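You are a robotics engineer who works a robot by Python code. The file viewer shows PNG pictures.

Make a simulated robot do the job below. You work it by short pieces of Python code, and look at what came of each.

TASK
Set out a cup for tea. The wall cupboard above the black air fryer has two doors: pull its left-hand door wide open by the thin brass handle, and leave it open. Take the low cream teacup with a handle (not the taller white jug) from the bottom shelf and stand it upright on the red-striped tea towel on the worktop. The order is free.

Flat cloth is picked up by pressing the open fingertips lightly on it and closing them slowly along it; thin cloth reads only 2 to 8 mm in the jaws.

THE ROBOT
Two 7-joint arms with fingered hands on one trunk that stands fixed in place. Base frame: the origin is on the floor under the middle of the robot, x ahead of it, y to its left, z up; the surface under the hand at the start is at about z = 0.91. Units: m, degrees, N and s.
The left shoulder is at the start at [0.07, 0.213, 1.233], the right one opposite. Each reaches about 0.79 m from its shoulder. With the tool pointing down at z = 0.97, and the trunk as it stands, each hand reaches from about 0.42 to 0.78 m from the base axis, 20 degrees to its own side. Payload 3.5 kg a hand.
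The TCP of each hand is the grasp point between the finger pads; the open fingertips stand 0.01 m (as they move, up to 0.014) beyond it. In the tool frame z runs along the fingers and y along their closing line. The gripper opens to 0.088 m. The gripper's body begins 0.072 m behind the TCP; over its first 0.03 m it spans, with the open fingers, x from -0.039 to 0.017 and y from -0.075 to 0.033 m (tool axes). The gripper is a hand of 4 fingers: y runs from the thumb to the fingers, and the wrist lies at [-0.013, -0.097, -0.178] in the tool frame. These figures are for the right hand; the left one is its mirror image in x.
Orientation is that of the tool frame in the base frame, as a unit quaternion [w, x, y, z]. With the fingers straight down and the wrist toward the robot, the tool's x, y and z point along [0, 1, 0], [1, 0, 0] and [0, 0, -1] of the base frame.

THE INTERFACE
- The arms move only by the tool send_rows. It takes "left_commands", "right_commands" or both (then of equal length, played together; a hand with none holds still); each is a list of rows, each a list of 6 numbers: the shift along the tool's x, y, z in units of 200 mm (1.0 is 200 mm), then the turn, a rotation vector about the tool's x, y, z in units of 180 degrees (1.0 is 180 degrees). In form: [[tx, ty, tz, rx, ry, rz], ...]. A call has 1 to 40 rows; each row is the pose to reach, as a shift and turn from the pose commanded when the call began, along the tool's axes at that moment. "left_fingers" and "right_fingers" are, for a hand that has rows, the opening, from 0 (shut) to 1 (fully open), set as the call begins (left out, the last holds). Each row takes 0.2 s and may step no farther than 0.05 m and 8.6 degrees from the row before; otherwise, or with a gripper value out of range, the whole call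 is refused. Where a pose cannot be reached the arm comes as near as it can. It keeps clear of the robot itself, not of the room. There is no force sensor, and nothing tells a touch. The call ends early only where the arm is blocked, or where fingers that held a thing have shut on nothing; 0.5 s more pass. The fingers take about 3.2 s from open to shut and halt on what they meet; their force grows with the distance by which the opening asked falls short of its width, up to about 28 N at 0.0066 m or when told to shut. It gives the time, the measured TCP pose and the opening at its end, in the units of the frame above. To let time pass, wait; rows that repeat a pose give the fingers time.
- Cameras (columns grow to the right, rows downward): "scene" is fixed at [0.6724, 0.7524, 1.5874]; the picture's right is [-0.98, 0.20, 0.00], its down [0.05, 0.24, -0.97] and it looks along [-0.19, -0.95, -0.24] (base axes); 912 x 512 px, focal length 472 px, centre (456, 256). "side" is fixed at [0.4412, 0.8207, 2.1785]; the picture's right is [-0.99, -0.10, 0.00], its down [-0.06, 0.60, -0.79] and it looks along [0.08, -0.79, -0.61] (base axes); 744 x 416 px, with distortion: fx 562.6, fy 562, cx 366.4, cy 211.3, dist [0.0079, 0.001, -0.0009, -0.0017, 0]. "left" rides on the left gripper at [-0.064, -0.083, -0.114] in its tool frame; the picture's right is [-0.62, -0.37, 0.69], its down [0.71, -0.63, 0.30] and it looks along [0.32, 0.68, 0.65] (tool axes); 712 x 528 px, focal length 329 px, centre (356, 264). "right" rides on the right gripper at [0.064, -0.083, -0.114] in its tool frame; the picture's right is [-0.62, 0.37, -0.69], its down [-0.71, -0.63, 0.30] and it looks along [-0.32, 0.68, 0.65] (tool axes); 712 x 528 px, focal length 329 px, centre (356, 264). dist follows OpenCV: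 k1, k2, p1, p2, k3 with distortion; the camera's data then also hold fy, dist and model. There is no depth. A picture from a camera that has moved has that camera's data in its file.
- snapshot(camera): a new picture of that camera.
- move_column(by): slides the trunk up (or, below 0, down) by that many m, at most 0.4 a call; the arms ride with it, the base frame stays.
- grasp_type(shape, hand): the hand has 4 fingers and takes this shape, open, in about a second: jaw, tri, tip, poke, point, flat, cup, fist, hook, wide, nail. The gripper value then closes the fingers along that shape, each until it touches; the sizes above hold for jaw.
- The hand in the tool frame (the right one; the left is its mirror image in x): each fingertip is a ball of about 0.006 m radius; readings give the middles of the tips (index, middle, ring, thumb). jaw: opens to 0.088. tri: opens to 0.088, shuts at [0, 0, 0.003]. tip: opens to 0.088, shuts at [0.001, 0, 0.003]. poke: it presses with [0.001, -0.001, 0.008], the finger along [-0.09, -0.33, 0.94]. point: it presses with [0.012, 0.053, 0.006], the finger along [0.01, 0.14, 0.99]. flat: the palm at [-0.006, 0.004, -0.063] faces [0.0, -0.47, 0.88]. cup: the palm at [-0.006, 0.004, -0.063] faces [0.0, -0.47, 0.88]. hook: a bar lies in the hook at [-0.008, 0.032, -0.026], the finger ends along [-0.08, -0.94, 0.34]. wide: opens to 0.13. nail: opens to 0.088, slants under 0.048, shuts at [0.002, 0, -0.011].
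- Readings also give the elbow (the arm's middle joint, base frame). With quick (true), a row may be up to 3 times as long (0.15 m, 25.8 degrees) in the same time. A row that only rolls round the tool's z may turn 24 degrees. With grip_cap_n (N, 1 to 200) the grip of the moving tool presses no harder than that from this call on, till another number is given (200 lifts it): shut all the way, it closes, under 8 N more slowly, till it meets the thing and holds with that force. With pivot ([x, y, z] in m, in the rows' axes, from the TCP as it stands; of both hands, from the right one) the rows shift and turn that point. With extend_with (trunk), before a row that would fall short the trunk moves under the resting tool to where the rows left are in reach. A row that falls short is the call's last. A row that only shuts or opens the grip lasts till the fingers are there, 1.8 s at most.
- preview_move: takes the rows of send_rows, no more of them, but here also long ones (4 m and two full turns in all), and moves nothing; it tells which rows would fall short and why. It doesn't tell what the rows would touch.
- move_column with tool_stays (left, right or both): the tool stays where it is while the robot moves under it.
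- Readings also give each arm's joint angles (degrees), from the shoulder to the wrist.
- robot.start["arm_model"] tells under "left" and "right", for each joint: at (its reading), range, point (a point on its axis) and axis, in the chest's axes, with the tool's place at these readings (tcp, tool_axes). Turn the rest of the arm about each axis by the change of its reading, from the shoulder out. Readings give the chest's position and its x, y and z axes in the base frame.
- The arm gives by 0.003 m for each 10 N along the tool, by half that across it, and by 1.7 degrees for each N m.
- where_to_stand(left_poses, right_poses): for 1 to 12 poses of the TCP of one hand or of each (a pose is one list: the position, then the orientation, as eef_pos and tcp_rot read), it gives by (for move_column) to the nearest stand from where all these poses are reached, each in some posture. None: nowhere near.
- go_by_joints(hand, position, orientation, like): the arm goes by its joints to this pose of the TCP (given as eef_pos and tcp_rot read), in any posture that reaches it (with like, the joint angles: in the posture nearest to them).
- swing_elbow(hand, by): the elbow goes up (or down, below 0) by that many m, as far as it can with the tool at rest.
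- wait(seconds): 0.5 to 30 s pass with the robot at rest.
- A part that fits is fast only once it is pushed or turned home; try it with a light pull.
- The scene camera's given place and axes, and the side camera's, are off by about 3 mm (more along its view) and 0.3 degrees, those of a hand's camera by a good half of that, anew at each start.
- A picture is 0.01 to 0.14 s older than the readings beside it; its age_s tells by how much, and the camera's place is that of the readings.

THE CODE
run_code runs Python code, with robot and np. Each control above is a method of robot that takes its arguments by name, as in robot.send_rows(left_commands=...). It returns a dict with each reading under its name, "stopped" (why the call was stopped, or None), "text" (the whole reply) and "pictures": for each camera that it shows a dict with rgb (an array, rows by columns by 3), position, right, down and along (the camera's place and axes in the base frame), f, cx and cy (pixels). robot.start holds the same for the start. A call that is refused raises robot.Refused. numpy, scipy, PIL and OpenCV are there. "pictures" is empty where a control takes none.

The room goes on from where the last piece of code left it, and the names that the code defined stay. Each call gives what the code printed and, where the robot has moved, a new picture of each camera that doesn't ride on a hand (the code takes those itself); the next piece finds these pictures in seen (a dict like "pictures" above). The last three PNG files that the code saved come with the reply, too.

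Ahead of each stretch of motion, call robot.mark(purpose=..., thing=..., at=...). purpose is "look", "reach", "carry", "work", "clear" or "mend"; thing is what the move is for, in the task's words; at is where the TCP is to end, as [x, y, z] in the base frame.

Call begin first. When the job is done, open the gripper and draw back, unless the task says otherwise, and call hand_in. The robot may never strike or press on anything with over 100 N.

Request:
begin()

```text
The code runs in /workdir/runs/start0.
clock: 0.0
left_eef_pos: [0.4075, 0.0175, 1.549]
left_tcp_rot: [0.0, 0.706, 0.708, 0.001]
left_grip_width: 0.0876
left_shape: jaw
left_fingertips: [[-0.005, 0.0491, 0.0022], [0.0084, 0.0505, 0.0033], [0.0227, 0.0503, 0.0004], [0.0007, -0.0497, 0.0007]]
left_joint angles: [169.9, -12.1, 15.7, 32.2, -20.7, -100.2, 39.9]
left_elbow: [0.1486, 0.1412, 1.5124]
right_eef_pos: [0.403, -0.3947, 1.5498]
right_tcp_rot: [-0.001, 0.707, 0.707, 0.001]
right_grip_width: 0.0876
right_shape: jaw
right_fingertips: [[0.0054, 0.0482, 0.0023], [-0.0084, 0.0487, 0.0032], [-0.0227, 0.0496, 0.0], [0.0001, -0.0499, 0.0008]]
right_joint angles: [169.9, 13.2, -16.7, 31.1, 19.2, -101.0, -39.8]
right_elbow: [0.1486, -0.2872, 1.5095]
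trunk travel left (down, up): [-0.796, 0.044]
chest position: [0.0021, -0.0017, 1.2326]
chest axes: [[1.0, 0.0004, -0.002], [-0.0004, 1.0, 0.0012], [0.002, -0.0012, 1.0]]
at 0 s; pictures: scene, side
```

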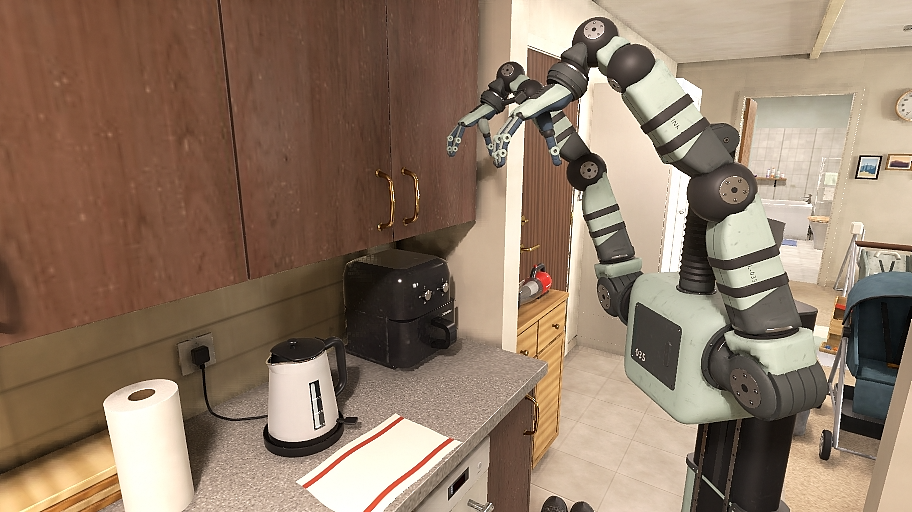

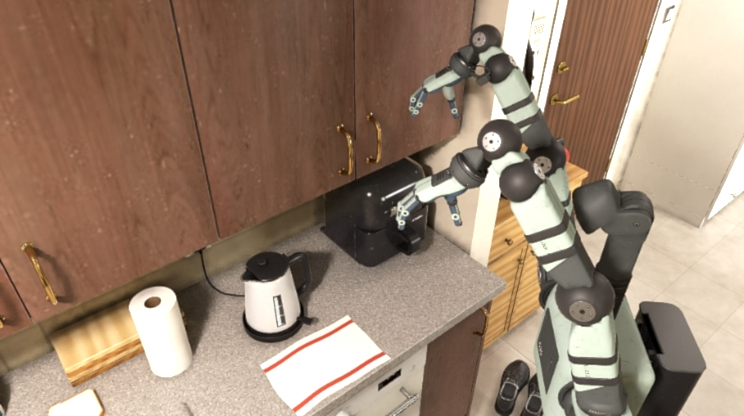

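```python
import json
from PIL import Image
print(robot.start.keys())
print(json.dumps(robot.start['arm_model'], default=lambda o: np.array(o).tolist()))
P={}
for c in ['scene','side','left','right']:
    r=robot.snapshot(camera=c)
    p=r['pictures'][c]; P[c]=p
    print(c,{k:v for k,v in p.items() if k!='rgb'})
    Image.fromarray(p['rgb']).save(f'{c}0.png')
```

```text
dict_keys(['stopped', 'text', 'clock', 'left_eef_pos', 'left_tcp_rot', 'left_grip_width', 'left_shape', 'left_fingertips', 'left_joint angles', 'left_elbow', 'right_eef_pos', 'right_tcp_rot', 'right_grip_width', 'right_shape', 'right_fingertips', 'right_joint angles', 'right_elbow', 'trunk travel left (down, up)', 'chest position', 'chest axes', 'pictures', 'arm_model'])
{"left": {"at": [169.89, -12.12, 15.71, 32.17, -20.66, -100.17, 39.87], "range": [[-66.0, 170.0], [-23.0, 147.0], [-147.0, 147.0], [2.0, 144.0], [-84.0, 84.0], [-115.0, 115.0], [-172.0, 172.0]], "point": [[0.0675, 0.1469, 0.0001], [0.0675, 0.2144, 0.0], [0.0825, 0.1959, 0.0853], [0.1447, 0.1451, 0.2778], [0.2669, 0.078, 0.4525], [0.3027, 0.0325, 0.4958], [0.336, 0.0325, 0.452]], "axis": [[0.0, -1.0, 0.0012], [-0.9848, 0.0002, 0.1736], [-0.1697, 0.2088, -0.9631], [0.3017, 0.9414, 0.1509], [-0.7038, 0.1132, 0.7013], [-0.5092, -0.7687, -0.387], [-0.6053, 0.0002, 0.796]], "slides": [false, false, false, false, false, false, false], "tcp": [0.4004, 0.0198, 0.3184], "tool_axes": [[-0.0013, 1.0, -0.0013], [1.0, 0.0013, 0.0044], [0.0044, -0.0013, -1.0]]}, "right": {"at": [169.87, 13.18, -16.66, 31.14, 19.23, -100.96, -39.79], "range": [[-66.0, 170.0], [-23.0, 147.0], [-147.0, 147.0], [2.0, 144.0], [-84.0, 84.0], [-115.0, 115.0], [-172.0, 172.0]], "point": [[0.0675, -0.1439, 0.0005], [0.0675, -0.2114, 0.0006], [0.0825, -0.2315, 0.0855], [0.1444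, -0.2864, 0.2769], [0.2628, -0.3579, 0.4524], [0.298, -0.4033, 0.4964], [0.3312, -0.4033, 0.4526]], "axis": [[0.0, -1.0, 0.0012], [0.9848, -0.0002, -0.1738], [0.1693, -0.2269, 0.9591], [0.3203, 0.933, 0.1642], [0.7102, -0.1218, -0.6933], [-0.5089, -0.7694, -0.3861], [0.6048, -0.0004, -0.7964]], "slides": [false, false, false, false, false, false, false], "tcp": [0.3955, -0.3908, 0.319], "tool_axes": [[-0.001, 1.0, -0.0012], [1.0, 0.001, 0.0038], [0.0038, -0.0012, -1.0]]}}
scene {'position': array([0.6724, 0.7524, 1.5874]), 'right': array([-0.9807,  0.1957,  0.    ]), 'down': array([ 0.0478,  0.2397, -0.9697]), 'along': array([-0.1897, -0.9509, -0.2444]), 'f': 472.1, 'cx': 456.0, 'cy': 256.0, 'age_s': 0.043}
side {'position': array([0.4412, 0.8207, 2.1785]), 'right': array([-0.9948, -0.1022,  0.    ]), 'down': array([-0.062 ,  0.6039, -0.7947]), 'along': array([ 0.0812, -0.7905, -0.607 ]), 'f': 562.6, 'cx': 366.4, 'cy': 211.3, 'fy': 562.0, 'dist': array([ 0.0079,  0.001 , -0.0009, -0.0017,  0.    ]), 'model': 'radial', 'age_s': 0.026}
left {'position': array([ 0.3229, -0.0488,  1.6641]), 'right': array([-0.3672, -0.6205, -0.693 ]), 'down': array([-0.632 ,  0.713 , -0.3034]), 'along': array([ 0.6824,  0.3265, -0.654 ]), 'f': 328.7, 'cx': 356.0, 'cy': 264.0, 'age_s': 0.052}
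right {'position': array([ 0.3173, -0.3296,  1.6636]), 'right': array([ 0.3703, -0.6199,  0.6917]), 'down': array([-0.6292, -0.7152, -0.3042]), 'along': array([ 0.6834, -0.3226, -0.655 ]), 'f': 328.7, 'cx': 356.0, 'cy': 264.0, 'age_s': 0.025}
at 0 s; pictures: side0.png, left0.png, right0.png
```

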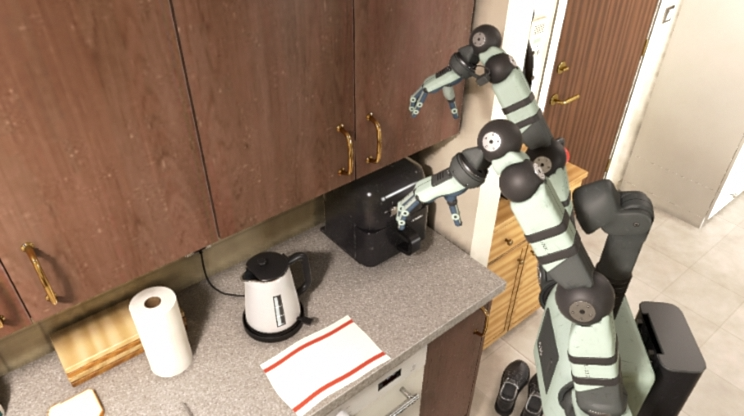

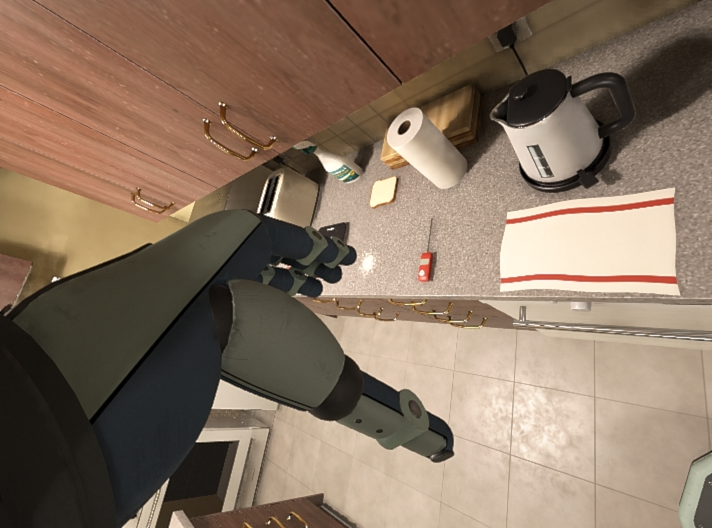

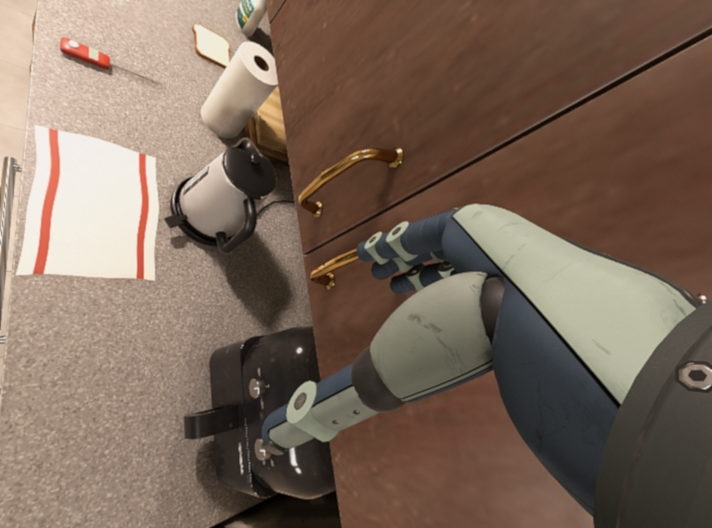

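```python
import cv2
from scipy.spatial.transform import Rotation as Rot
def ray(p,u,v):
    if 'dist' in p:
        K=np.array([[p['f'],0,p['cx']],[0,p['fy'],p['cy']],[0,0,1]])
        x,y=cv2.undistortPoints(np.array([[[u,v]]],float),K,np.array(p['dist']))[0,0]
    else:
        x=(u-p['cx'])/p['f']; y=(v-p['cy'])/p['f']
    d=np.array(p['along'])+x*np.array(p['right'])+y*np.array(p['down'])
    return np.array(p['position']),d/np.linalg.norm(d)
def proj(p,X):
    X=np.atleast_2d(X)-p['position']
    c=np.stack([X@p['right'],X@p['down'],X@p['along']],1)
    if 'dist' in p:
        K=np.array([[p['f'],0,p['cx']],[0,p['fy'],p['cy']],[0,0,1]])
        return cv2.projectPoints(c,np.zeros(3),np.zeros(3),K,np.array(p['dist']))[0][:,0]
    return np.stack([p['cx']+p['f']*c[:,0]/c[:,2],p['cy']+p['f']*c[:,1]/c[:,2]],1)
def tri(*obs):
    A=np.zeros((3,3));b=np.zeros(3);rs=[]
    for p,u,v in obs:
        o,d=ray(p,u,v);M=np.eye(3)-np.outer(d,d);A+=M;b+=M@o;rs.append((o,M))
    X=np.linalg.solve(A,b)
    return X.round(4),[round(float(np.linalg.norm(M@(X-o))),4) for o,M in rs]
def onplane(p,u,v,ax,val):
    o,d=ray(p,u,v);return (o+d*(val-o[ax])/d[ax]).round(4)
from PIL import ImageDraw
def crop(p,box,s,name,step=10,pts=None):
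    im=Image.fromarray(p['rgb']).crop(box).resize(((box[2]-box[0])*s,(box[3]-box[1])*s),Image.BICUBIC)
    d=ImageDraw.Draw(im)
    for u in range(-(-box[0]//step)*step,box[2],step):
        x=(u-box[0]+.5)*s; d.line([x,0,x,8],fill='cyan'); d.text((x+2,8),str(u),fill='cyan')
    for v in range(-(-box[1]//step)*step,box[3],step):
        y=(v-box[1]+.5)*s; d.line([0,y,8,y],fill='cyan'); d.text((10,y-5),str(v),fill='cyan')
    for u in range(-(-box[0]//step)*step,box[2],step):
        for v in range(-(-box[1]//step)*step,box[3],step):
            x=(u-box[0]+.5)*s;y=(v-box[1]+.5)*s; d.point([x,y],fill='cyan');d.point([x+1,y],fill='cyan')
    if pts is not None:
        for u,v in proj(p,pts):
            x=(u-box[0]+.5)*s;y=(v-box[1]+.5)*s; d.ellipse([x-2,y-2,x+2,y+2],outline='lime')
    im.save(name)
crop(P['scene'],(350,150,490,260),8,'a.png')
crop(P['side'],(310,95,410,200),8,'b.png')
crop(P['right'],(280,130,420,300),6,'c.png')
```

```text
at 0 s; pictures: a.png, b.png, c.png
```

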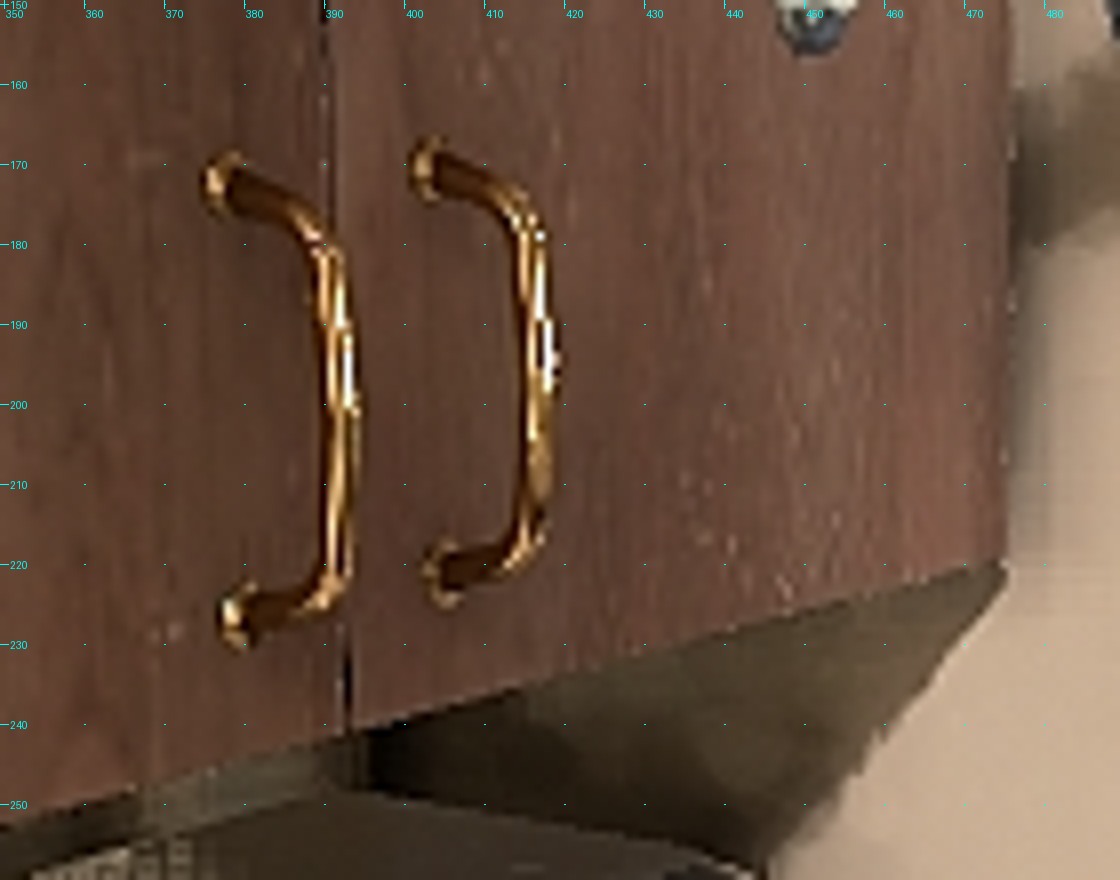

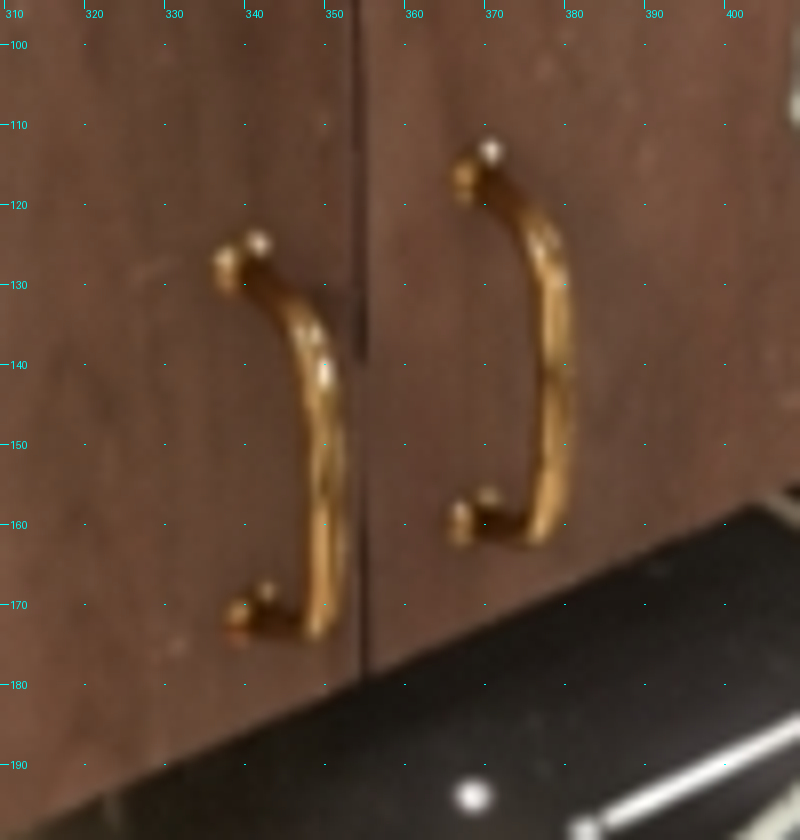

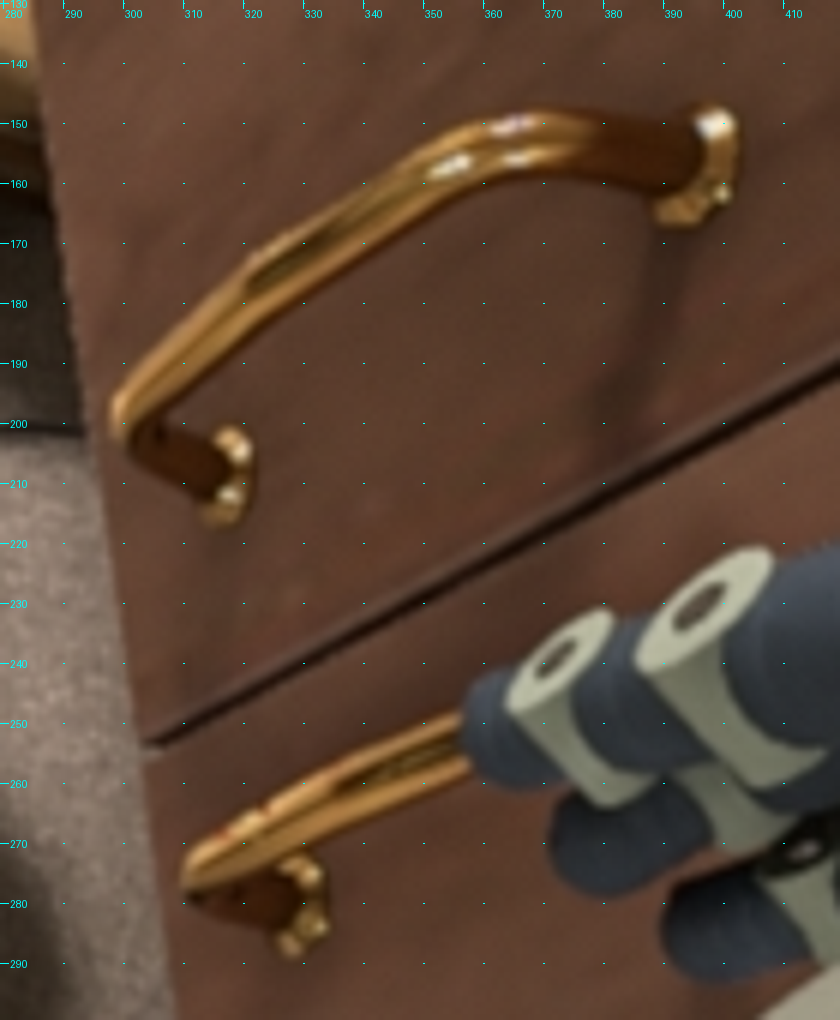

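```python
S,D,L,R=P['scene'],P['side'],P['left'],P['right']
print('top foot',tri((S,377.5,172.3),(D,339.8,127.3),(R,395.5,157)))
print('bot foot',tri((S,379.5,226.3),(D,341,171.3),(R,316.5,208.7)))
print('R bot foot',tri((S,405,221),(D,368.7,159),(R,329,280.5)))
print('mid bar',tri((S,392.3,200),(D,350.3,155),(R,323,177)))
print('gap bottom',tri((S,393,241),(D,355,179.5),(R,303,254)))
print('hinge bottom',tri((S,248,279),(D,218,241),(L,401,83)))
print('right corner',tri((S,475.5,219.5),(D,460,133)))
print('towel',tri((S,397,414),(D,348,316),(R,155,279),(L,674,188)),tri((S,461,442),(D,390,358),(R,17,274),(L,679,295)),tri((S,296,482),(D,261,365),(R,157,157),(L,506,211)),tri((R,36,126),(L,500,291)))
print('kettle top',tri((S,293,343),(D,265,261),(R,250,170),(L,522,94)))
print('roll top',tri((S,142,395),(D,153,301),(R,260,63),(L,404,127)))
crop(S,(200,200,320,300),8,'a.png')
crop(L,(340,30,460,130),8,'b.png')
crop(S,(300,0,620,300),4,'c.png',step=20)
```

```text
top foot (array([ 0.6317, -0.3853,  1.5058]), [0.0022, 0.0012, 0.0015])
bot foot (array([ 0.6316, -0.3841,  1.3772]), [0.0026, 0.0011, 0.0027])
R bot foot (array([ 0.5652, -0.4522,  1.3766]), [0.0012, 0.0009, 0.0021])
mid bar (array([ 0.6013, -0.3557,  1.4438]), [0.0019, 0.0027, 0.0043])
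gap bottom (array([ 0.5995, -0.4177,  1.3326]), [0.0015, 0.0005, 0.001])
hinge bottom (array([ 0.8839, -0.1347,  1.3328]), [0.0022, 0.0014, 0.0016])
right corner (array([ 0.314 , -0.7089,  1.3286]), [0.003, 0.003])
towel (array([ 0.6113, -0.3133,  0.9093]), [0.0006, 0.0015, 0.0017, 0.0034]) (array([ 0.4734, -0.1694,  0.9105]), [0.0034, 0.0041, 0.002, 0.0057]) (array([ 0.828 , -0.109 ,  0.9119]), [0.0024, 0.003, 0.0013, 0.0021]) (array([0.6887, 0.0391, 0.9014]), [0.0011, 0.0011])
kettle top (array([ 0.8313, -0.2744,  1.1374]), [0.0084, 0.0067, 0.014, 0.0058])
roll top (array([ 1.0713, -0.1003,  1.1401]), [0.0031, 0.0052, 0.0038, 0.0028])
at 0 s; pictures: a.png, b.png, c.png
```

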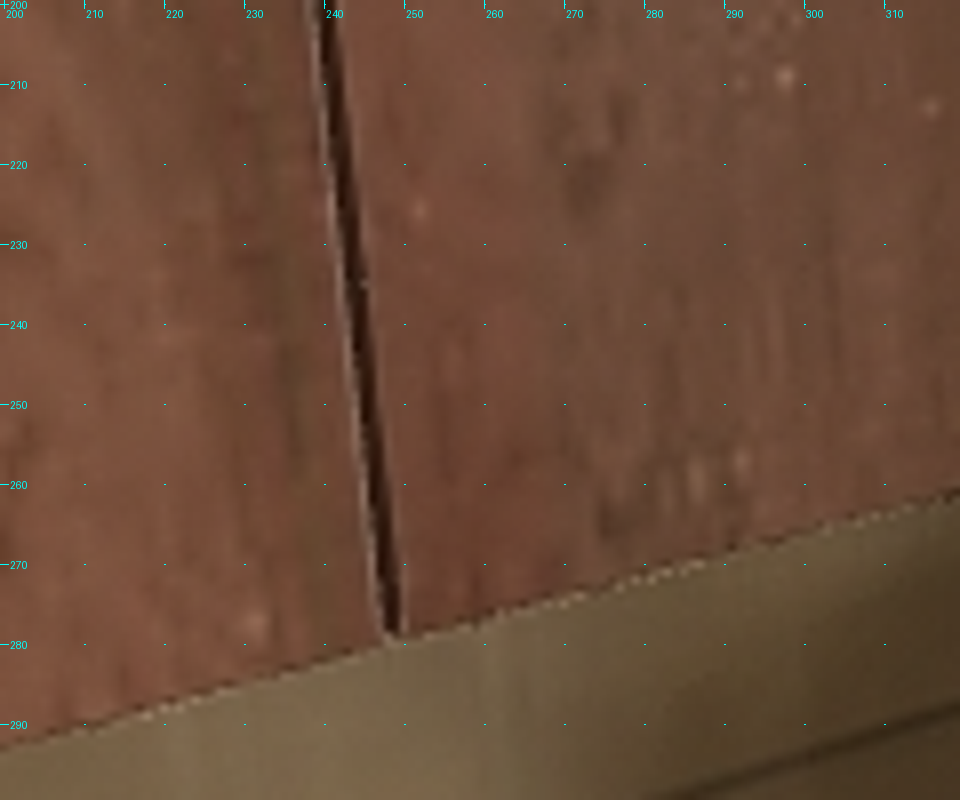

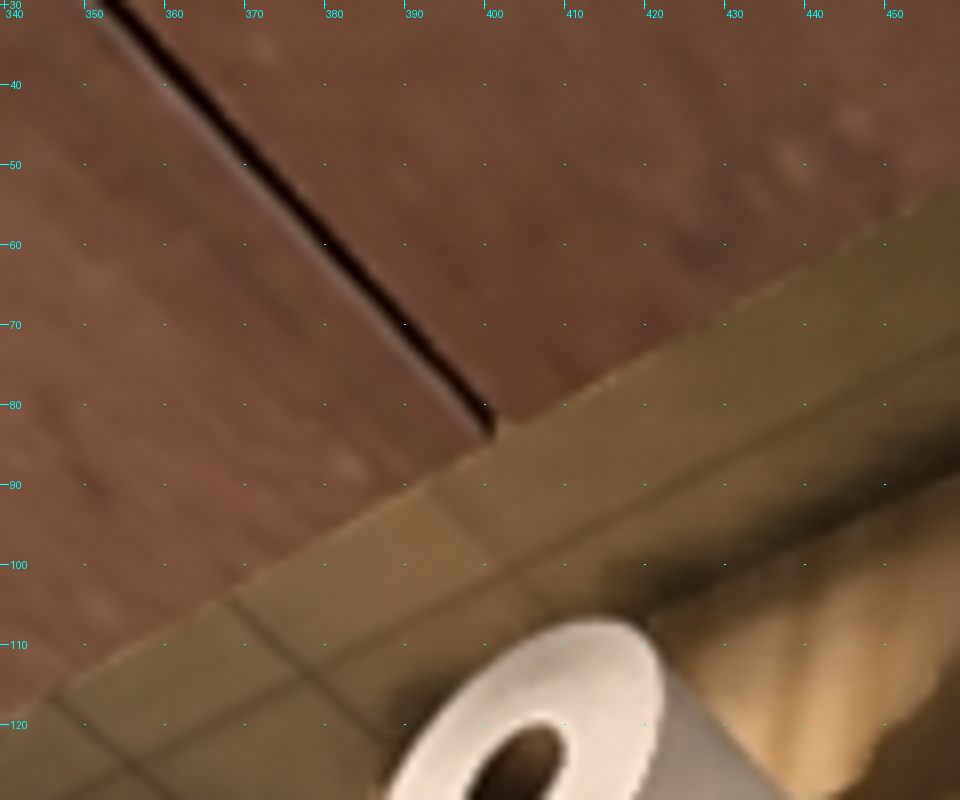

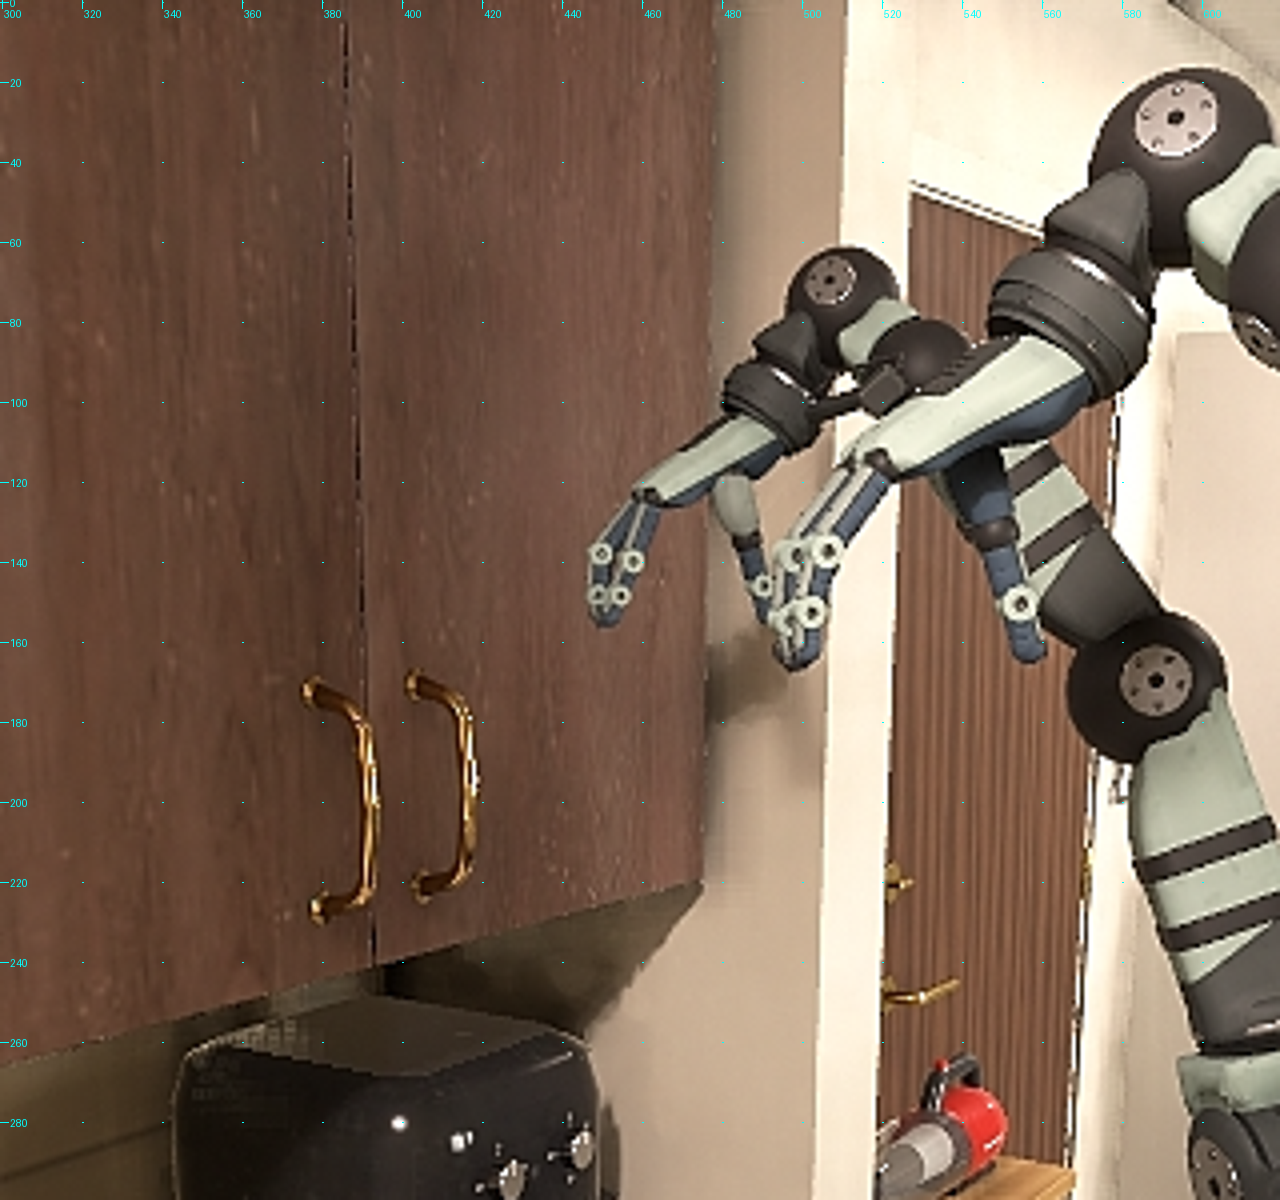

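```python
from scipy.optimize import least_squares
U=np.array([1,1,0])/2**.5; N=np.array([-1,1,0])/2**.5; Z=np.array([0,0,1.])
def onpl(p,u,v,nrm,val):
    o,d=ray(p,u,v);return o+d*(val-o@nrm)/(d@nrm)
uh=np.array([0.6317,-0.3847,0])@U
print('u handle',uh,'u hinge',np.array([0.8839,-0.1347,0])@U,'u gap',np.array([0.5995,-0.4177,0])@U)
for p,u,v in [(S,392.3,200),(S,390.5,182),(S,391.3,220),(D,350.3,155),(R,323,177),(R,352,157),(R,303,196)]:
    X=onpl(p,u,v,U,uh);print(X.round(4),round(X@N+0.7197,4))
AM=robot.start['arm_model']
CH=np.array(robot.start['chest position']);CA=np.array(robot.start['chest axes']).T
def fk(h,q,dz=0):
    m=AM[h];Rm=np.eye(3);t=np.zeros(3);pts=[]
    for i in range(7):
        a=np.array(m['axis'][i]);a=a/np.linalg.norm(a);p=np.array(m['point'][i])
        pts.append(Rm@p+t)
        Ri=Rot.from_rotvec(a*np.radians(q[i]-m['at'][i])).as_matrix()
        t=t+Rm@(p-Ri@p);Rm=Rm@Ri
    c=CH+[0,0,dz]
    return c+CA@(Rm@np.array(m['tcp'])+t),CA@Rm@np.array(m['tool_axes']).T,c+np.array(pts)@CA.T
def ik(h,pos,Rm,q0,dz=0,w=1e-4):
    rg=np.array(AM[h]['range'])
    def f(q):
        p,r,_=fk(h,q,dz)
        return np.r_[(p-pos)*5,Rot.from_matrix(r@Rm.T).as_rotvec(),w*(q-q0)]
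    s=least_squares(f,np.clip(q0,rg[:,0]+.5,rg[:,1]-.5),bounds=(rg[:,0],rg[:,1]),max_nfev=60)
    return s.x,np.linalg.norm(s.fun[:6])
def ori(phi,xup,pitch=0):
    z=np.array([np.cos(np.radians(phi)),np.sin(np.radians(phi)),0]);x=Z*xup;y=np.cross(z,x)
    M=np.stack([x,y,z],1)
    return Rot.from_rotvec(np.cross(Z,z)*np.radians(pitch)).as_matrix()@M
def quat(M):
    q=Rot.from_matrix(M).as_quat();return [q[3],q[0],q[1],q[2]]
def mat(q): return Rot.from_quat([q[1],q[2],q[3],q[0]]).as_matrix()
HINGE=U*0.528+N*(-0.7197-0.008)
BAR0=U*uh+N*(-0.7197+0.039)+Z*1.441
def rz(a): return Rot.from_euler('z',a,degrees=True).as_matrix()
def bar(th): return HINGE+rz(-th)@(BAR0-HINGE)
print(fk('right',AM['right']['at'])[0])
rng=np.random.default_rng(0)
def sols(h,pos,M,n=6,dz=0):
    rg=np.array(AM[h]['range']);out=[]
    for i in range(n):
        q,e=ik(h,pos,M,rng.uniform(rg[:,0]*.6,rg[:,1]*.6),dz,w=1e-5)
        if e<3e-3: out.append((round(float(np.min(np.minimum(q-rg[:,0],rg[:,1]-q)))),q.round().tolist(),fk(h,q,dz)[2][3].round(2).tolist()))
    return sorted(out,reverse=True)[:2]
for h,xup,lst in [('right',1,[(0,15),(0,25),(30,45),(35,50),(35,60),(45,60)]),('right',-1,[(0,0),(45,30),(70,60),(80,70)]),('left',-1,[(0,-20),(25,0),(35,0),(35,25),(90,45),(95,55)])]:
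    for th,ps in lst:
        print(h,xup,th,ps,bar(th).round(3),sols(h,bar(th),ori(-45-th+ps,xup)))
```

```text
u handle 0.17465537495307726 u hinge 0.5297644004649614 u gap 0.12855201281971435
[ 0.6029 -0.3559  1.4448] 0.0417
[ 0.6055 -0.3585  1.4863] 0.038
[ 0.6066 -0.3596  1.3971] 0.0365
[ 0.6018 -0.3548  1.4474] 0.0433
[ 0.6014 -0.3544  1.4385] 0.0438
[ 0.6032 -0.3562  1.481 ] 0.0413
[ 0.6051 -0.3581  1.395 ] 0.0386
[ 0.39839432 -0.3927246   1.55034004]
right 1 0 15 [ 0.605 -0.358  1.441] [(0, [106.0, 38.0, 103.0, 85.0, 0.0, 115.0, -26.0], [0.31, -0.37, 1.31]), (0, [106.0, 38.0, 102.0, 85.0, -0.0, 115.0, -26.0], [0.31, -0.37, 1.31])]
right 1 0 25 [ 0.605 -0.358  1.441] [(8, [156.0, -15.0, -5.0, 88.0, 56.0, -1.0, 117.0], [0.21, -0.14, 1.48]), (6, [107.0, 44.0, 97.0, 92.0, -24.0, 109.0, -44.0], [0.29, -0.4, 1.31])]
right 1 30 45 [ 0.534 -0.187  1.441] []
right 1 35 50 [ 0.532 -0.156  1.441] []
right 1 35 60 [ 0.532 -0.156  1.441] []
right 1 45 60 [ 0.535 -0.094  1.441] []
right -1 0 0 [ 0.605 -0.358  1.441] [(13, [108.0, 55.0, 124.0, 96.0, 62.0, 44.0, -159.0], [0.24, -0.44, 1.31]), (0, [158.0, -23.0, -50.0, 100.0, -36.0, 26.0, -69.0], [0.19, -0.12, 1.48])]
right -1 45 30 [ 0.535 -0.094  1.441] [(6, [164.0, -11.0, 52.0, 88.0, 78.0, 10.0, -75.0], [0.17, -0.14, 1.5]), (3, [167.0, -14.0, 47.0, 90.0, 72.0, 6.0, -72.0], [0.15, -0.12, 1.5])]
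right -1 70 60 [0.588 0.051 1.441] [(0, [120.0, -23.0, 120.0, 37.0, 70.0, 83.0, -142.0], [0.29, -0.07, 1.38]), (0, [120.0, -23.0, 120.0, 37.0, 70.0, 83.0, -142.0], [0.29, -0.07, 1.38])]
right -1 80 70 [0.625 0.1   1.441] []
left -1 0 -20 [ 0.605 -0.358  1.441] []
left -1 25 0 [ 0.54  -0.218  1.441] [(23, [129.0, 0.0, 89.0, 81.0, 39.0, 33.0, 48.0], [0.3, 0.18, 1.42]), (23, [116.0, -0.0, 107.0, 80.0, 43.0, 42.0, 31.0], [0.33, 0.18, 1.37])]
left -1 35 0 [ 0.532 -0.156  1.441] [(40, [118.0, 17.0, 100.0, 93.0, 33.0, 27.0, 31.0], [0.32, 0.27, 1.37]), (23, [147.0, 10.0, 59.0, 94.0, 8.0, 20.0, 60.0], [0.24, 0.24, 1.47])]
left -1 35 25 [ 0.532 -0.156  1.441] [(14, [125.0, 0.0, 104.0, 86.0, 70.0, 50.0, 60.0], [0.31, 0.19, 1.41]), (14, [124.0, 0.0, 105.0, 86.0, 70.0, 51.0, 59.0], [0.31, 0.19, 1.4])]
left -1 90 45 [0.671 0.142 1.441] [(51, [116.0, 37.0, 83.0, 53.0, 11.0, -40.0, 14.0], [0.3, 0.37, 1.34]), (23, [100.0, 1.0, -112.0, 30.0, 61.0, 77.0, -99.0], [0.36, 0.24, 1.29])]
left -1 95 55 [0.697 0.16  1.441] [(45, [119.0, 34.0, 67.0, 47.0, -5.0, -39.0, 27.0], [0.3, 0.36, 1.35]), (24, [110.0, 25.0, 120.0, 26.0, 52.0, -31.0, -29.0], [0.33, 0.32, 1.34])]
at 0 s; pictures: none, as the robot has not moved
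```

```python
BAR0=U*uh+N*(-0.7197+0.042)+Z*1.441
CMD={h:(np.array(robot.start[h+'_eef_pos']),mat(robot.start[h+'_tcp_rot'])) for h in ('left','right')}
def rows(h,poses):
    p0,R0=CMD[h]
    return [list(map(float,np.r_[R0.T@(p-p0)/0.2,Rot.from_matrix(R0.T@M).as_rotvec()/np.pi])) for p,M in poses]
def ease(n,a=0.25):
    t=(np.arange(n*20)+.5)/(n*20);v=np.minimum(1,np.minimum(t,1-t)/a);s=np.cumsum(v);return (s/s[-1])[19::20]
def bez(pts,s):
    pts=[np.array(p,float) for p in pts]
    while len(pts)>1: pts=[a*(1-s)+b*s for a,b in zip(pts,pts[1:])]
    return pts[0]
def slerp(A,B,s): return A@Rot.from_rotvec(Rot.from_matrix(A.T@B).as_rotvec()*s).as_matrix()
def path(st,pts,M,n):
    return [(bez([st[0]]+list(pts),s),slerp(st[1],M,s)) for s in ease(n)]
def steps(h,poses):
    a=[CMD[h]]+poses
    return round(max(np.linalg.norm(b[0]-c[0]) for b,c in zip(a,a[1:])),3),round(max(np.degrees(Rot.from_matrix(b[1].T@c[1]).magnitude()) for b,c in zip(a,a[1:])),1)
def report(r,hs=('left','right')):
    print('stopped',r['stopped'],'clock',r['clock'],'chest',r['chest position'])
    for h in hs:
        e=np.array(r[h+'_eef_pos'])-CMD[h][0];er=np.degrees(Rot.from_matrix(mat(r[h+'_tcp_rot'])@CMD[h][1].T).as_rotvec())
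        print(h,r[h+'_eef_pos'],'err',e.round(4),er.round(1),'w',r[h+'_grip_width'],'q',r[h+'_joint angles'],'elbow',r[h+'_elbow'])
def go(left=None,right=None,**kw):
    global last
    a={}
    if left: a['left_commands']=rows('left',left)
    if right: a['right_commands']=rows('right',right)
    r=robot.send_rows(**a,**kw);last=r
    if left: CMD['left']=left[-1]
    if right: CMD['right']=right[-1]
    report(r)
    if r['stopped']: print(r['text'])
    return r
def prev(left=None,right=None,**kw):
    a={}
    if left: a['left_commands']=rows('left',left)
    if right: a['right_commands']=rows('right',right)
    r=robot.preview_move(**a,**kw);print(r['text']);return r
def grip(th,ps,dz,deep=0.004):
    M=ori(-45-th+ps,-1);return bar(th)+M[:,2]*deep+Z*dz,M
g0=grip(0,-5,-0.006)
preR=(g0[0]-g0[1][:,2]*0.06,g0[1])
pr=path(CMD['right'],[preR[0]-preR[1][:,2]*0.05,preR[0]],preR[1],18)
gl=grip(45,10,0.006)
sbL=(gl[0]-gl[1][:,2]*0.20,gl[1])
pl=path(CMD['left'],[sbL[0]],sbL[1],18)
print(steps('right',pr),steps('left',pl),preR[0],sbL[0])
pull=[grip(t,-5+t*35/45,-0.006) for t in np.arange(0,46,5)]
r=prev(right=pr+pull,left=pl+[pl[-1]]*len(pull))
print(r.keys())
```

```text
(np.float64(0.025), np.float64(7.2)) (np.float64(0.012), np.float64(6.7)) [ 0.56671016 -0.31280778  1.435     ] [0.50053432 0.1018131  1.447     ]
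left hand would fall short: row 7, 8, 9, 10, 11, 12, 13, 14, 15, 16, 17, 18, 19, 20, 21, 22, 23, 24, 25, 26, 27, 28 (row 7: joint 1, 5 at its end (1 is at the shoulder); short by 0.009 m and 5.0 degrees; another posture of the arm reaches the last pose; with extend_with the robot looks for a place from which the rows are in reach)
right hand would fall short: row 2, 3, 4, 5, 6, 7, 8, 9, 10, 11, 12, 13, 14, 15, 16, 17, 18, 19, 20, 21, 22, 23, 24, 25, 26, 27, 28 (row 2: the arm would meet the robot's body; short by 0.008 m and 2.0 degrees; another posture of the arm reaches the last pose; with extend_with the robot looks for a place from which the rows are in reach)
left fingertips at the last pose, as now bent (base frame): [[0.547, 0.108, 1.453], [0.548, 0.107, 1.439], [0.547, 0.11, 1.425], [0.449, 0.092, 1.448]]
right fingertips at the last pose, as now bent (base frame): [[0.577, -0.07, 1.43], [0.578, -0.071, 1.444], [0.577, -0.068, 1.458], [0.491, -0.119, 1.435]]
dict_keys(['stopped', 'text', 'left hand would fall short', 'right hand would fall short', 'left fingertips at the last pose, as now bent (base frame)', 'right fingertips at the last pose, as now bent (base frame)', 'pictures'])
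at 0 s; pictures: scene, side
```

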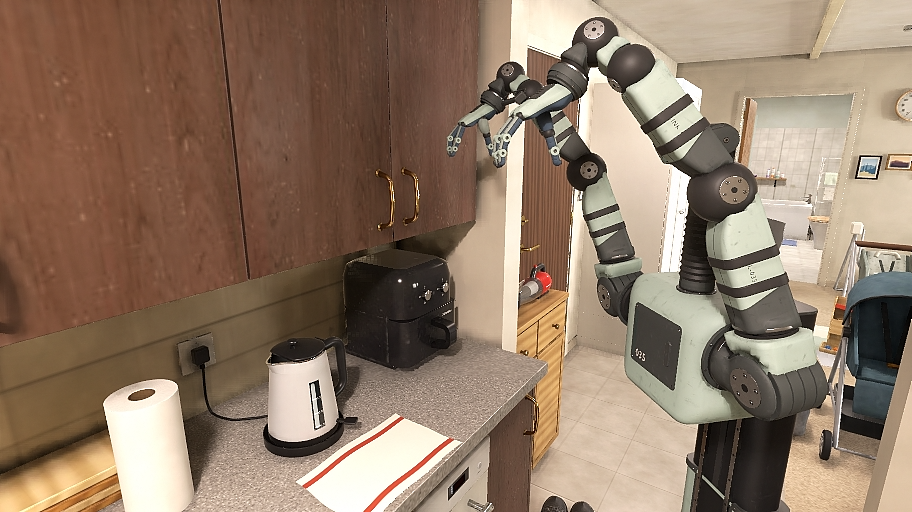

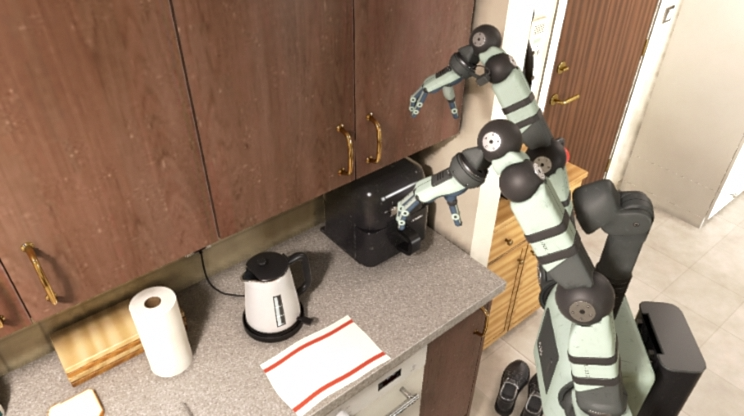

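```python
def family(h,pos,M,dz=0,j3s=range(-120,141,20)):
    rg=np.array(AM[h]['range']).copy();out=[]
    lo=rg[:,0]-[20,20,0,0,25,20,20];hi=rg[:,1]+[20,20,0,10,25,20,20]
    idx=[0,1,3,4,5,6]
    for j3 in j3s:
        got=[]
        for s6 in (-50,50):
          for s7 in (-70,70):
            def f(x):
                q=np.insert(x,2,j3);p,r,_=fk(h,q,dz)
                return np.r_[(p-pos)*5,Rot.from_matrix(r@M.T).as_rotvec()]
            s=least_squares(f,[130,15,70,0,s6,s7],bounds=(lo[idx],hi[idx]),max_nfev=25)
            if np.linalg.norm(s.fun)<2e-3:
                q=np.insert(s.x,2,j3)
                if not any(np.abs(q-g).max()<3 for g in got): got.append(q)
                break
        for q in got:
            print('  ',q.round().astype(int).tolist(),'margin',round(float(np.min(np.minimum(q-rg[:,0],rg[:,1]-q)))),'elbow',fk(h,q,dz)[2][3].round(2))
            out.append(q)
    return out
for name,h,g in [('R0','right',grip(0,-5,0)),('R22','right',grip(22,12,0)),('R45','right',grip(45,30,0)),('Lsb','left',sbL),('L45','left',gl)]:
    print(name);family(h,*g,j3s=range(-40,121,20))
```

```text
R0
   [162, -22, -40, 101, -22, 22, -69] margin 1 elbow [ 0.18 -0.12  1.49]
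   [170, -7, -20, 101, -6, 19, -83] margin 0 elbow [ 0.15 -0.19  1.52]
   [174, 12, 0, 101, 12, 20, -98] margin -4 elbow [ 0.13 -0.28  1.52]
   [171, 30, 20, 100, 29, 23, -113] margin -1 elbow [ 0.14 -0.35  1.49]
   [163, 43, 40, 99, 41, 29, -125] margin 7 elbow [ 0.16 -0.4   1.44]
   [151, 50, 60, 98, 49, 34, -134] margin 19 elbow [ 0.18 -0.42  1.41]
   [138, 54, 80, 97, 56, 39, -141] margin 28 elbow [ 0.21 -0.43  1.38]
   [124, 55, 100, 96, 61, 44, -148] margin 23 elbow [ 0.23 -0.44  1.35]
   [111, 53, 120, 95, 65, 49, -155] margin 17 elbow [ 0.25 -0.43  1.32]
R22
   [180, -42, -20, 113, -6, 11, -52] margin -19 elbow [ 0.1  -0.02  1.46]
   [184, -24, 0, 113, 15, 11, -63] margin -14 elbow [ 0.08 -0.1   1.5 ]
   [180, -2, 20, 111, 40, 16, -75] margin -10 elbow [ 0.1  -0.19  1.53]
   [171, 15, 40, 109, 61, 23, -85] margin -1 elbow [ 0.14 -0.27  1.52]
   [159, 25, 60, 107, 77, 31, -92] margin 7 elbow [ 0.18 -0.32  1.49]
   [145, 30, 80, 104, 91, 40, -96] margin -7 elbow [ 0.23 -0.34  1.45]
   [131, 30, 100, 101, 105, 49, -99] margin -21 elbow [ 0.27 -0.34  1.41]
   [95, 33, 120, 110, -49, 105, 101] margin 10 elbow [ 0.33 -0.35  1.27]
R45
   [183, -35, 20, 96, 37, -11, -54] margin -13 elbow [ 0.08 -0.04  1.47]
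   [171, -18, 40, 91, 64, 1, -69] margin -1 elbow [ 0.13 -0.1   1.5 ]
   [158, -7, 60, 86, 86, 17, -79] margin -2 elbow [ 0.19 -0.15  1.5 ]
   [144, -2, 80, 80, 103, 34, -84] margin -19 elbow [ 0.25 -0.17  1.47]
   [111, 12, 100, 95, -41, 117, 123] margin -2 elbow [ 0.34 -0.25  1.34]
   [100, 10, 120, 98, -4, 114, 143] margin 1 elbow [ 0.36 -0.24  1.3 ]
Lsb
   [164, -13, -40, 107, -88, 22, 71] margin -4 elbow [0.17 0.17 1.51]
   [147, -31, -40, 106, 92, 133, -108] margin -18 elbow [0.23 0.08 1.44]
   [174, 4, -20, 110, -65, 11, 65] margin -4 elbow [0.13 0.24 1.52]
   [178, 24, 0, 113, -39, 3, 55] margin -8 elbow [0.11 0.34 1.5 ]
   [174, 43, 20, 114, -16, -1, 46] margin -4 elbow [0.12 0.41 1.45]
   [164, 54, 40, 114, 1, -2, 39] margin 6 elbow [0.14 0.44 1.41]
   [151, 60, 60, 114, 13, -1, 34] margin 19 elbow [0.16 0.46 1.37]
   [136, 63, 80, 114, 23, 0, 31] margin 30 elbow [0.18 0.46 1.35]
   [121, 63, 100, 113, 32, 1, 27] margin 31 elbow [0.2  0.46 1.32]
   [107, 60, 120, 113, 41, 3, 23] margin 27 elbow [0.23 0.46 1.29]
L45
   [169, -38, -20, 96, -55, 35, 109] margin -15 elbow [0.14 0.04 1.46]
   [172, -21, 0, 98, -42, 26, 95] margin -2 elbow [0.14 0.1  1.5 ]
   [168, -3, 20, 99, -24, 20, 80] margin 2 elbow [0.16 0.19 1.51]
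   [158, 13, 40, 100, -7, 17, 65] margin 12 elbow [0.2  0.26 1.5 ]
   [146, 22, 60, 100, 8, 17, 52] margin 24 elbow [0.24 0.3  1.46]
   [133, 27, 80, 100, 21, 19, 41] margin 37 elbow [0.28 0.32 1.42]
   [118, 27, 100, 99, 33, 22, 31] margin 45 elbow [0.31 0.32 1.37]
   [105, 23, 120, 97, 44, 28, 20] margin 27 elbow [0.34 0.31 1.32]
at 0 s; pictures: none, as the robot has not moved
```

```python
def jpath(h,q0,q1,end,n,st=None,dz=0):
    st=st or CMD[h]
    p0,R0,_=fk(h,q0,dz);p1,R1,_=fk(h,q1,dz);out=[]
    for s in ease(n):
        p,M,_=fk(h,np.array(q0)*(1-s)+np.array(q1)*s,dz)
        out.append((p+(st[0]-p0)*(1-s)+(end[0]-p1)*s, slerp(st[1]@R0.T,end[1]@R1.T,s)@M))
    return out
qR0=np.array(AM['right']['at']);qL0=np.array(AM['left']['at'])
def short(r): print('   ',{k:v for k,v in r.items() if 'short' in k} or r['text'][:200])
def pv(left=None,right=None,**kw):
    a={}
    if left: a['left_commands']=rows('left',left)
    if right: a['right_commands']=rows('right',right)
    r=robot.preview_move(**a,**kw);print('   ',[l for l in r['text'].split('\n') if 'fingertips' not in l]);return r
for ps0,th1,ps1 in [(0,45,30),(5,45,40),(10,40,45)]:
    g0=grip(0,ps0,-0.006);preR=(g0[0]-g0[1][:,2]*0.06,g0[1])
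    q1,e=ik('right',*preR,np.array([150,50,60,100,49,34,-130.]))
    pr=jpath('right',qR0,q1,preR,20)
    print(ps0,th1,ps1,q1.round(),e,steps('right',pr))
    pull=[grip(t,ps0+(ps1-ps0)*t/th1,-0.006) for t in np.arange(0,th1+1,5)]
    pv(right=pr+pull)
print(np.array([np.r_[p,p@N+0.7197] for p,M in pr]).round(3))
qL1,e=ik('left',*sbL,np.array([150,60,60,114,13,0,34.]))
pl=jpath('left',qL0,qL1,sbL,20);print(steps('left',pl));print(np.array([p for p,M in pl]).round(3))
pv(left=pl+[grip(t,10+35*(t-45)/45,0.006) for t in np.arange(45,96,5)])
```

```text
0 45 30 [ 156.   52.   62.  110.   56.   34. -125.] 1.268402391939916e-05 (np.float64(0.039), np.float64(9.0))
    ["right hand would fall short: row 17, 18, 19, 20, 21, 22, 23, 24, 25, 26, 27, 28, 29, 30 (row 17: the arm would meet the robot's body; short by 0.008 m and 3.0 degrees; another posture of the arm reaches the last pose; with extend_with the robot looks for a place from which the rows are in reach)"]
5 45 40 [ 156.   58.   63.  112.   51.   30. -133.] 1.2333108620034374e-05 (np.float64(0.04), np.float64(9.0))
    ["right hand would fall short: row 18, 19, 20, 23, 24, 25, 26, 27, 28, 29, 30 (row 18: the arm would meet the robot's body; short by 0.009 m and 3.0 degrees; another posture of the arm reaches the last pose; with extend_with the robot looks for a place from which the rows are in reach)"]
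10 40 45 [ 157.   63.   63.  112.   46.   25. -139.] 2.3020965593628824e-05 (np.float64(0.04), np.float64(9.0))
    ["right hand would fall short: row 23, 24, 25, 26, 27, 28, 29 (row 23: the arm would meet the robot's body; short by 0.018 m and 0.0 degrees; another posture of the arm reaches the last pose; with extend_with the robot looks for a place from which the rows are in reach)"]
[[ 0.407 -0.396  1.547  0.152]
 [ 0.417 -0.401  1.539  0.141]
 [ 0.435 -0.407  1.524  0.124]
 [ 0.459 -0.413  1.503  0.103]
 [ 0.486 -0.417  1.477  0.081]
 [ 0.514 -0.417  1.448  0.061]
 [ 0.538 -0.412  1.421  0.048]
 [ 0.559 -0.404  1.398  0.039]
 [ 0.575 -0.392  1.379  0.035]
 [ 0.588 -0.38   1.365  0.035]
 [ 0.597 -0.366  1.356  0.038]
 [ 0.603 -0.354  1.353  0.044]
 [ 0.604 -0.342  1.357  0.051]
 [ 0.602 -0.333  1.366  0.059]
 [ 0.595 -0.326  1.38   0.068]
 [ 0.585 -0.323  1.398  0.078]
 [ 0.575 -0.322  1.413  0.086]
 [ 0.565 -0.323  1.425  0.092]
 [ 0.559 -0.323  1.432  0.096]
 [ 0.557 -0.324  1.435  0.097]]
(np.float64(0.02), np.float64(7.9))
[[0.41  0.018 1.548]
 [0.417 0.02  1.545]
 [0.429 0.022 1.54 ]
 [0.444 0.025 1.534]
 [0.461 0.028 1.525]
 [0.477 0.03  1.515]
 [0.491 0.033 1.506]
 [0.503 0.036 1.497]
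 [0.512 0.039 1.489]
 [0.518 0.042 1.482]
 [0.522 0.046 1.475]
 [0.524 0.051 1.469]
 [0.524 0.057 1.464]
 [0.522 0.065 1.459]
 [0.518 0.073 1.455]
 [0.513 0.083 1.452]
 [0.508 0.09  1.45 ]
 [0.504 0.097 1.448]
 [0.501 0.1   1.447]
 [0.501 0.102 1.447]]
    ['every row is in reach']
at 0 s; pictures: scene, side
```

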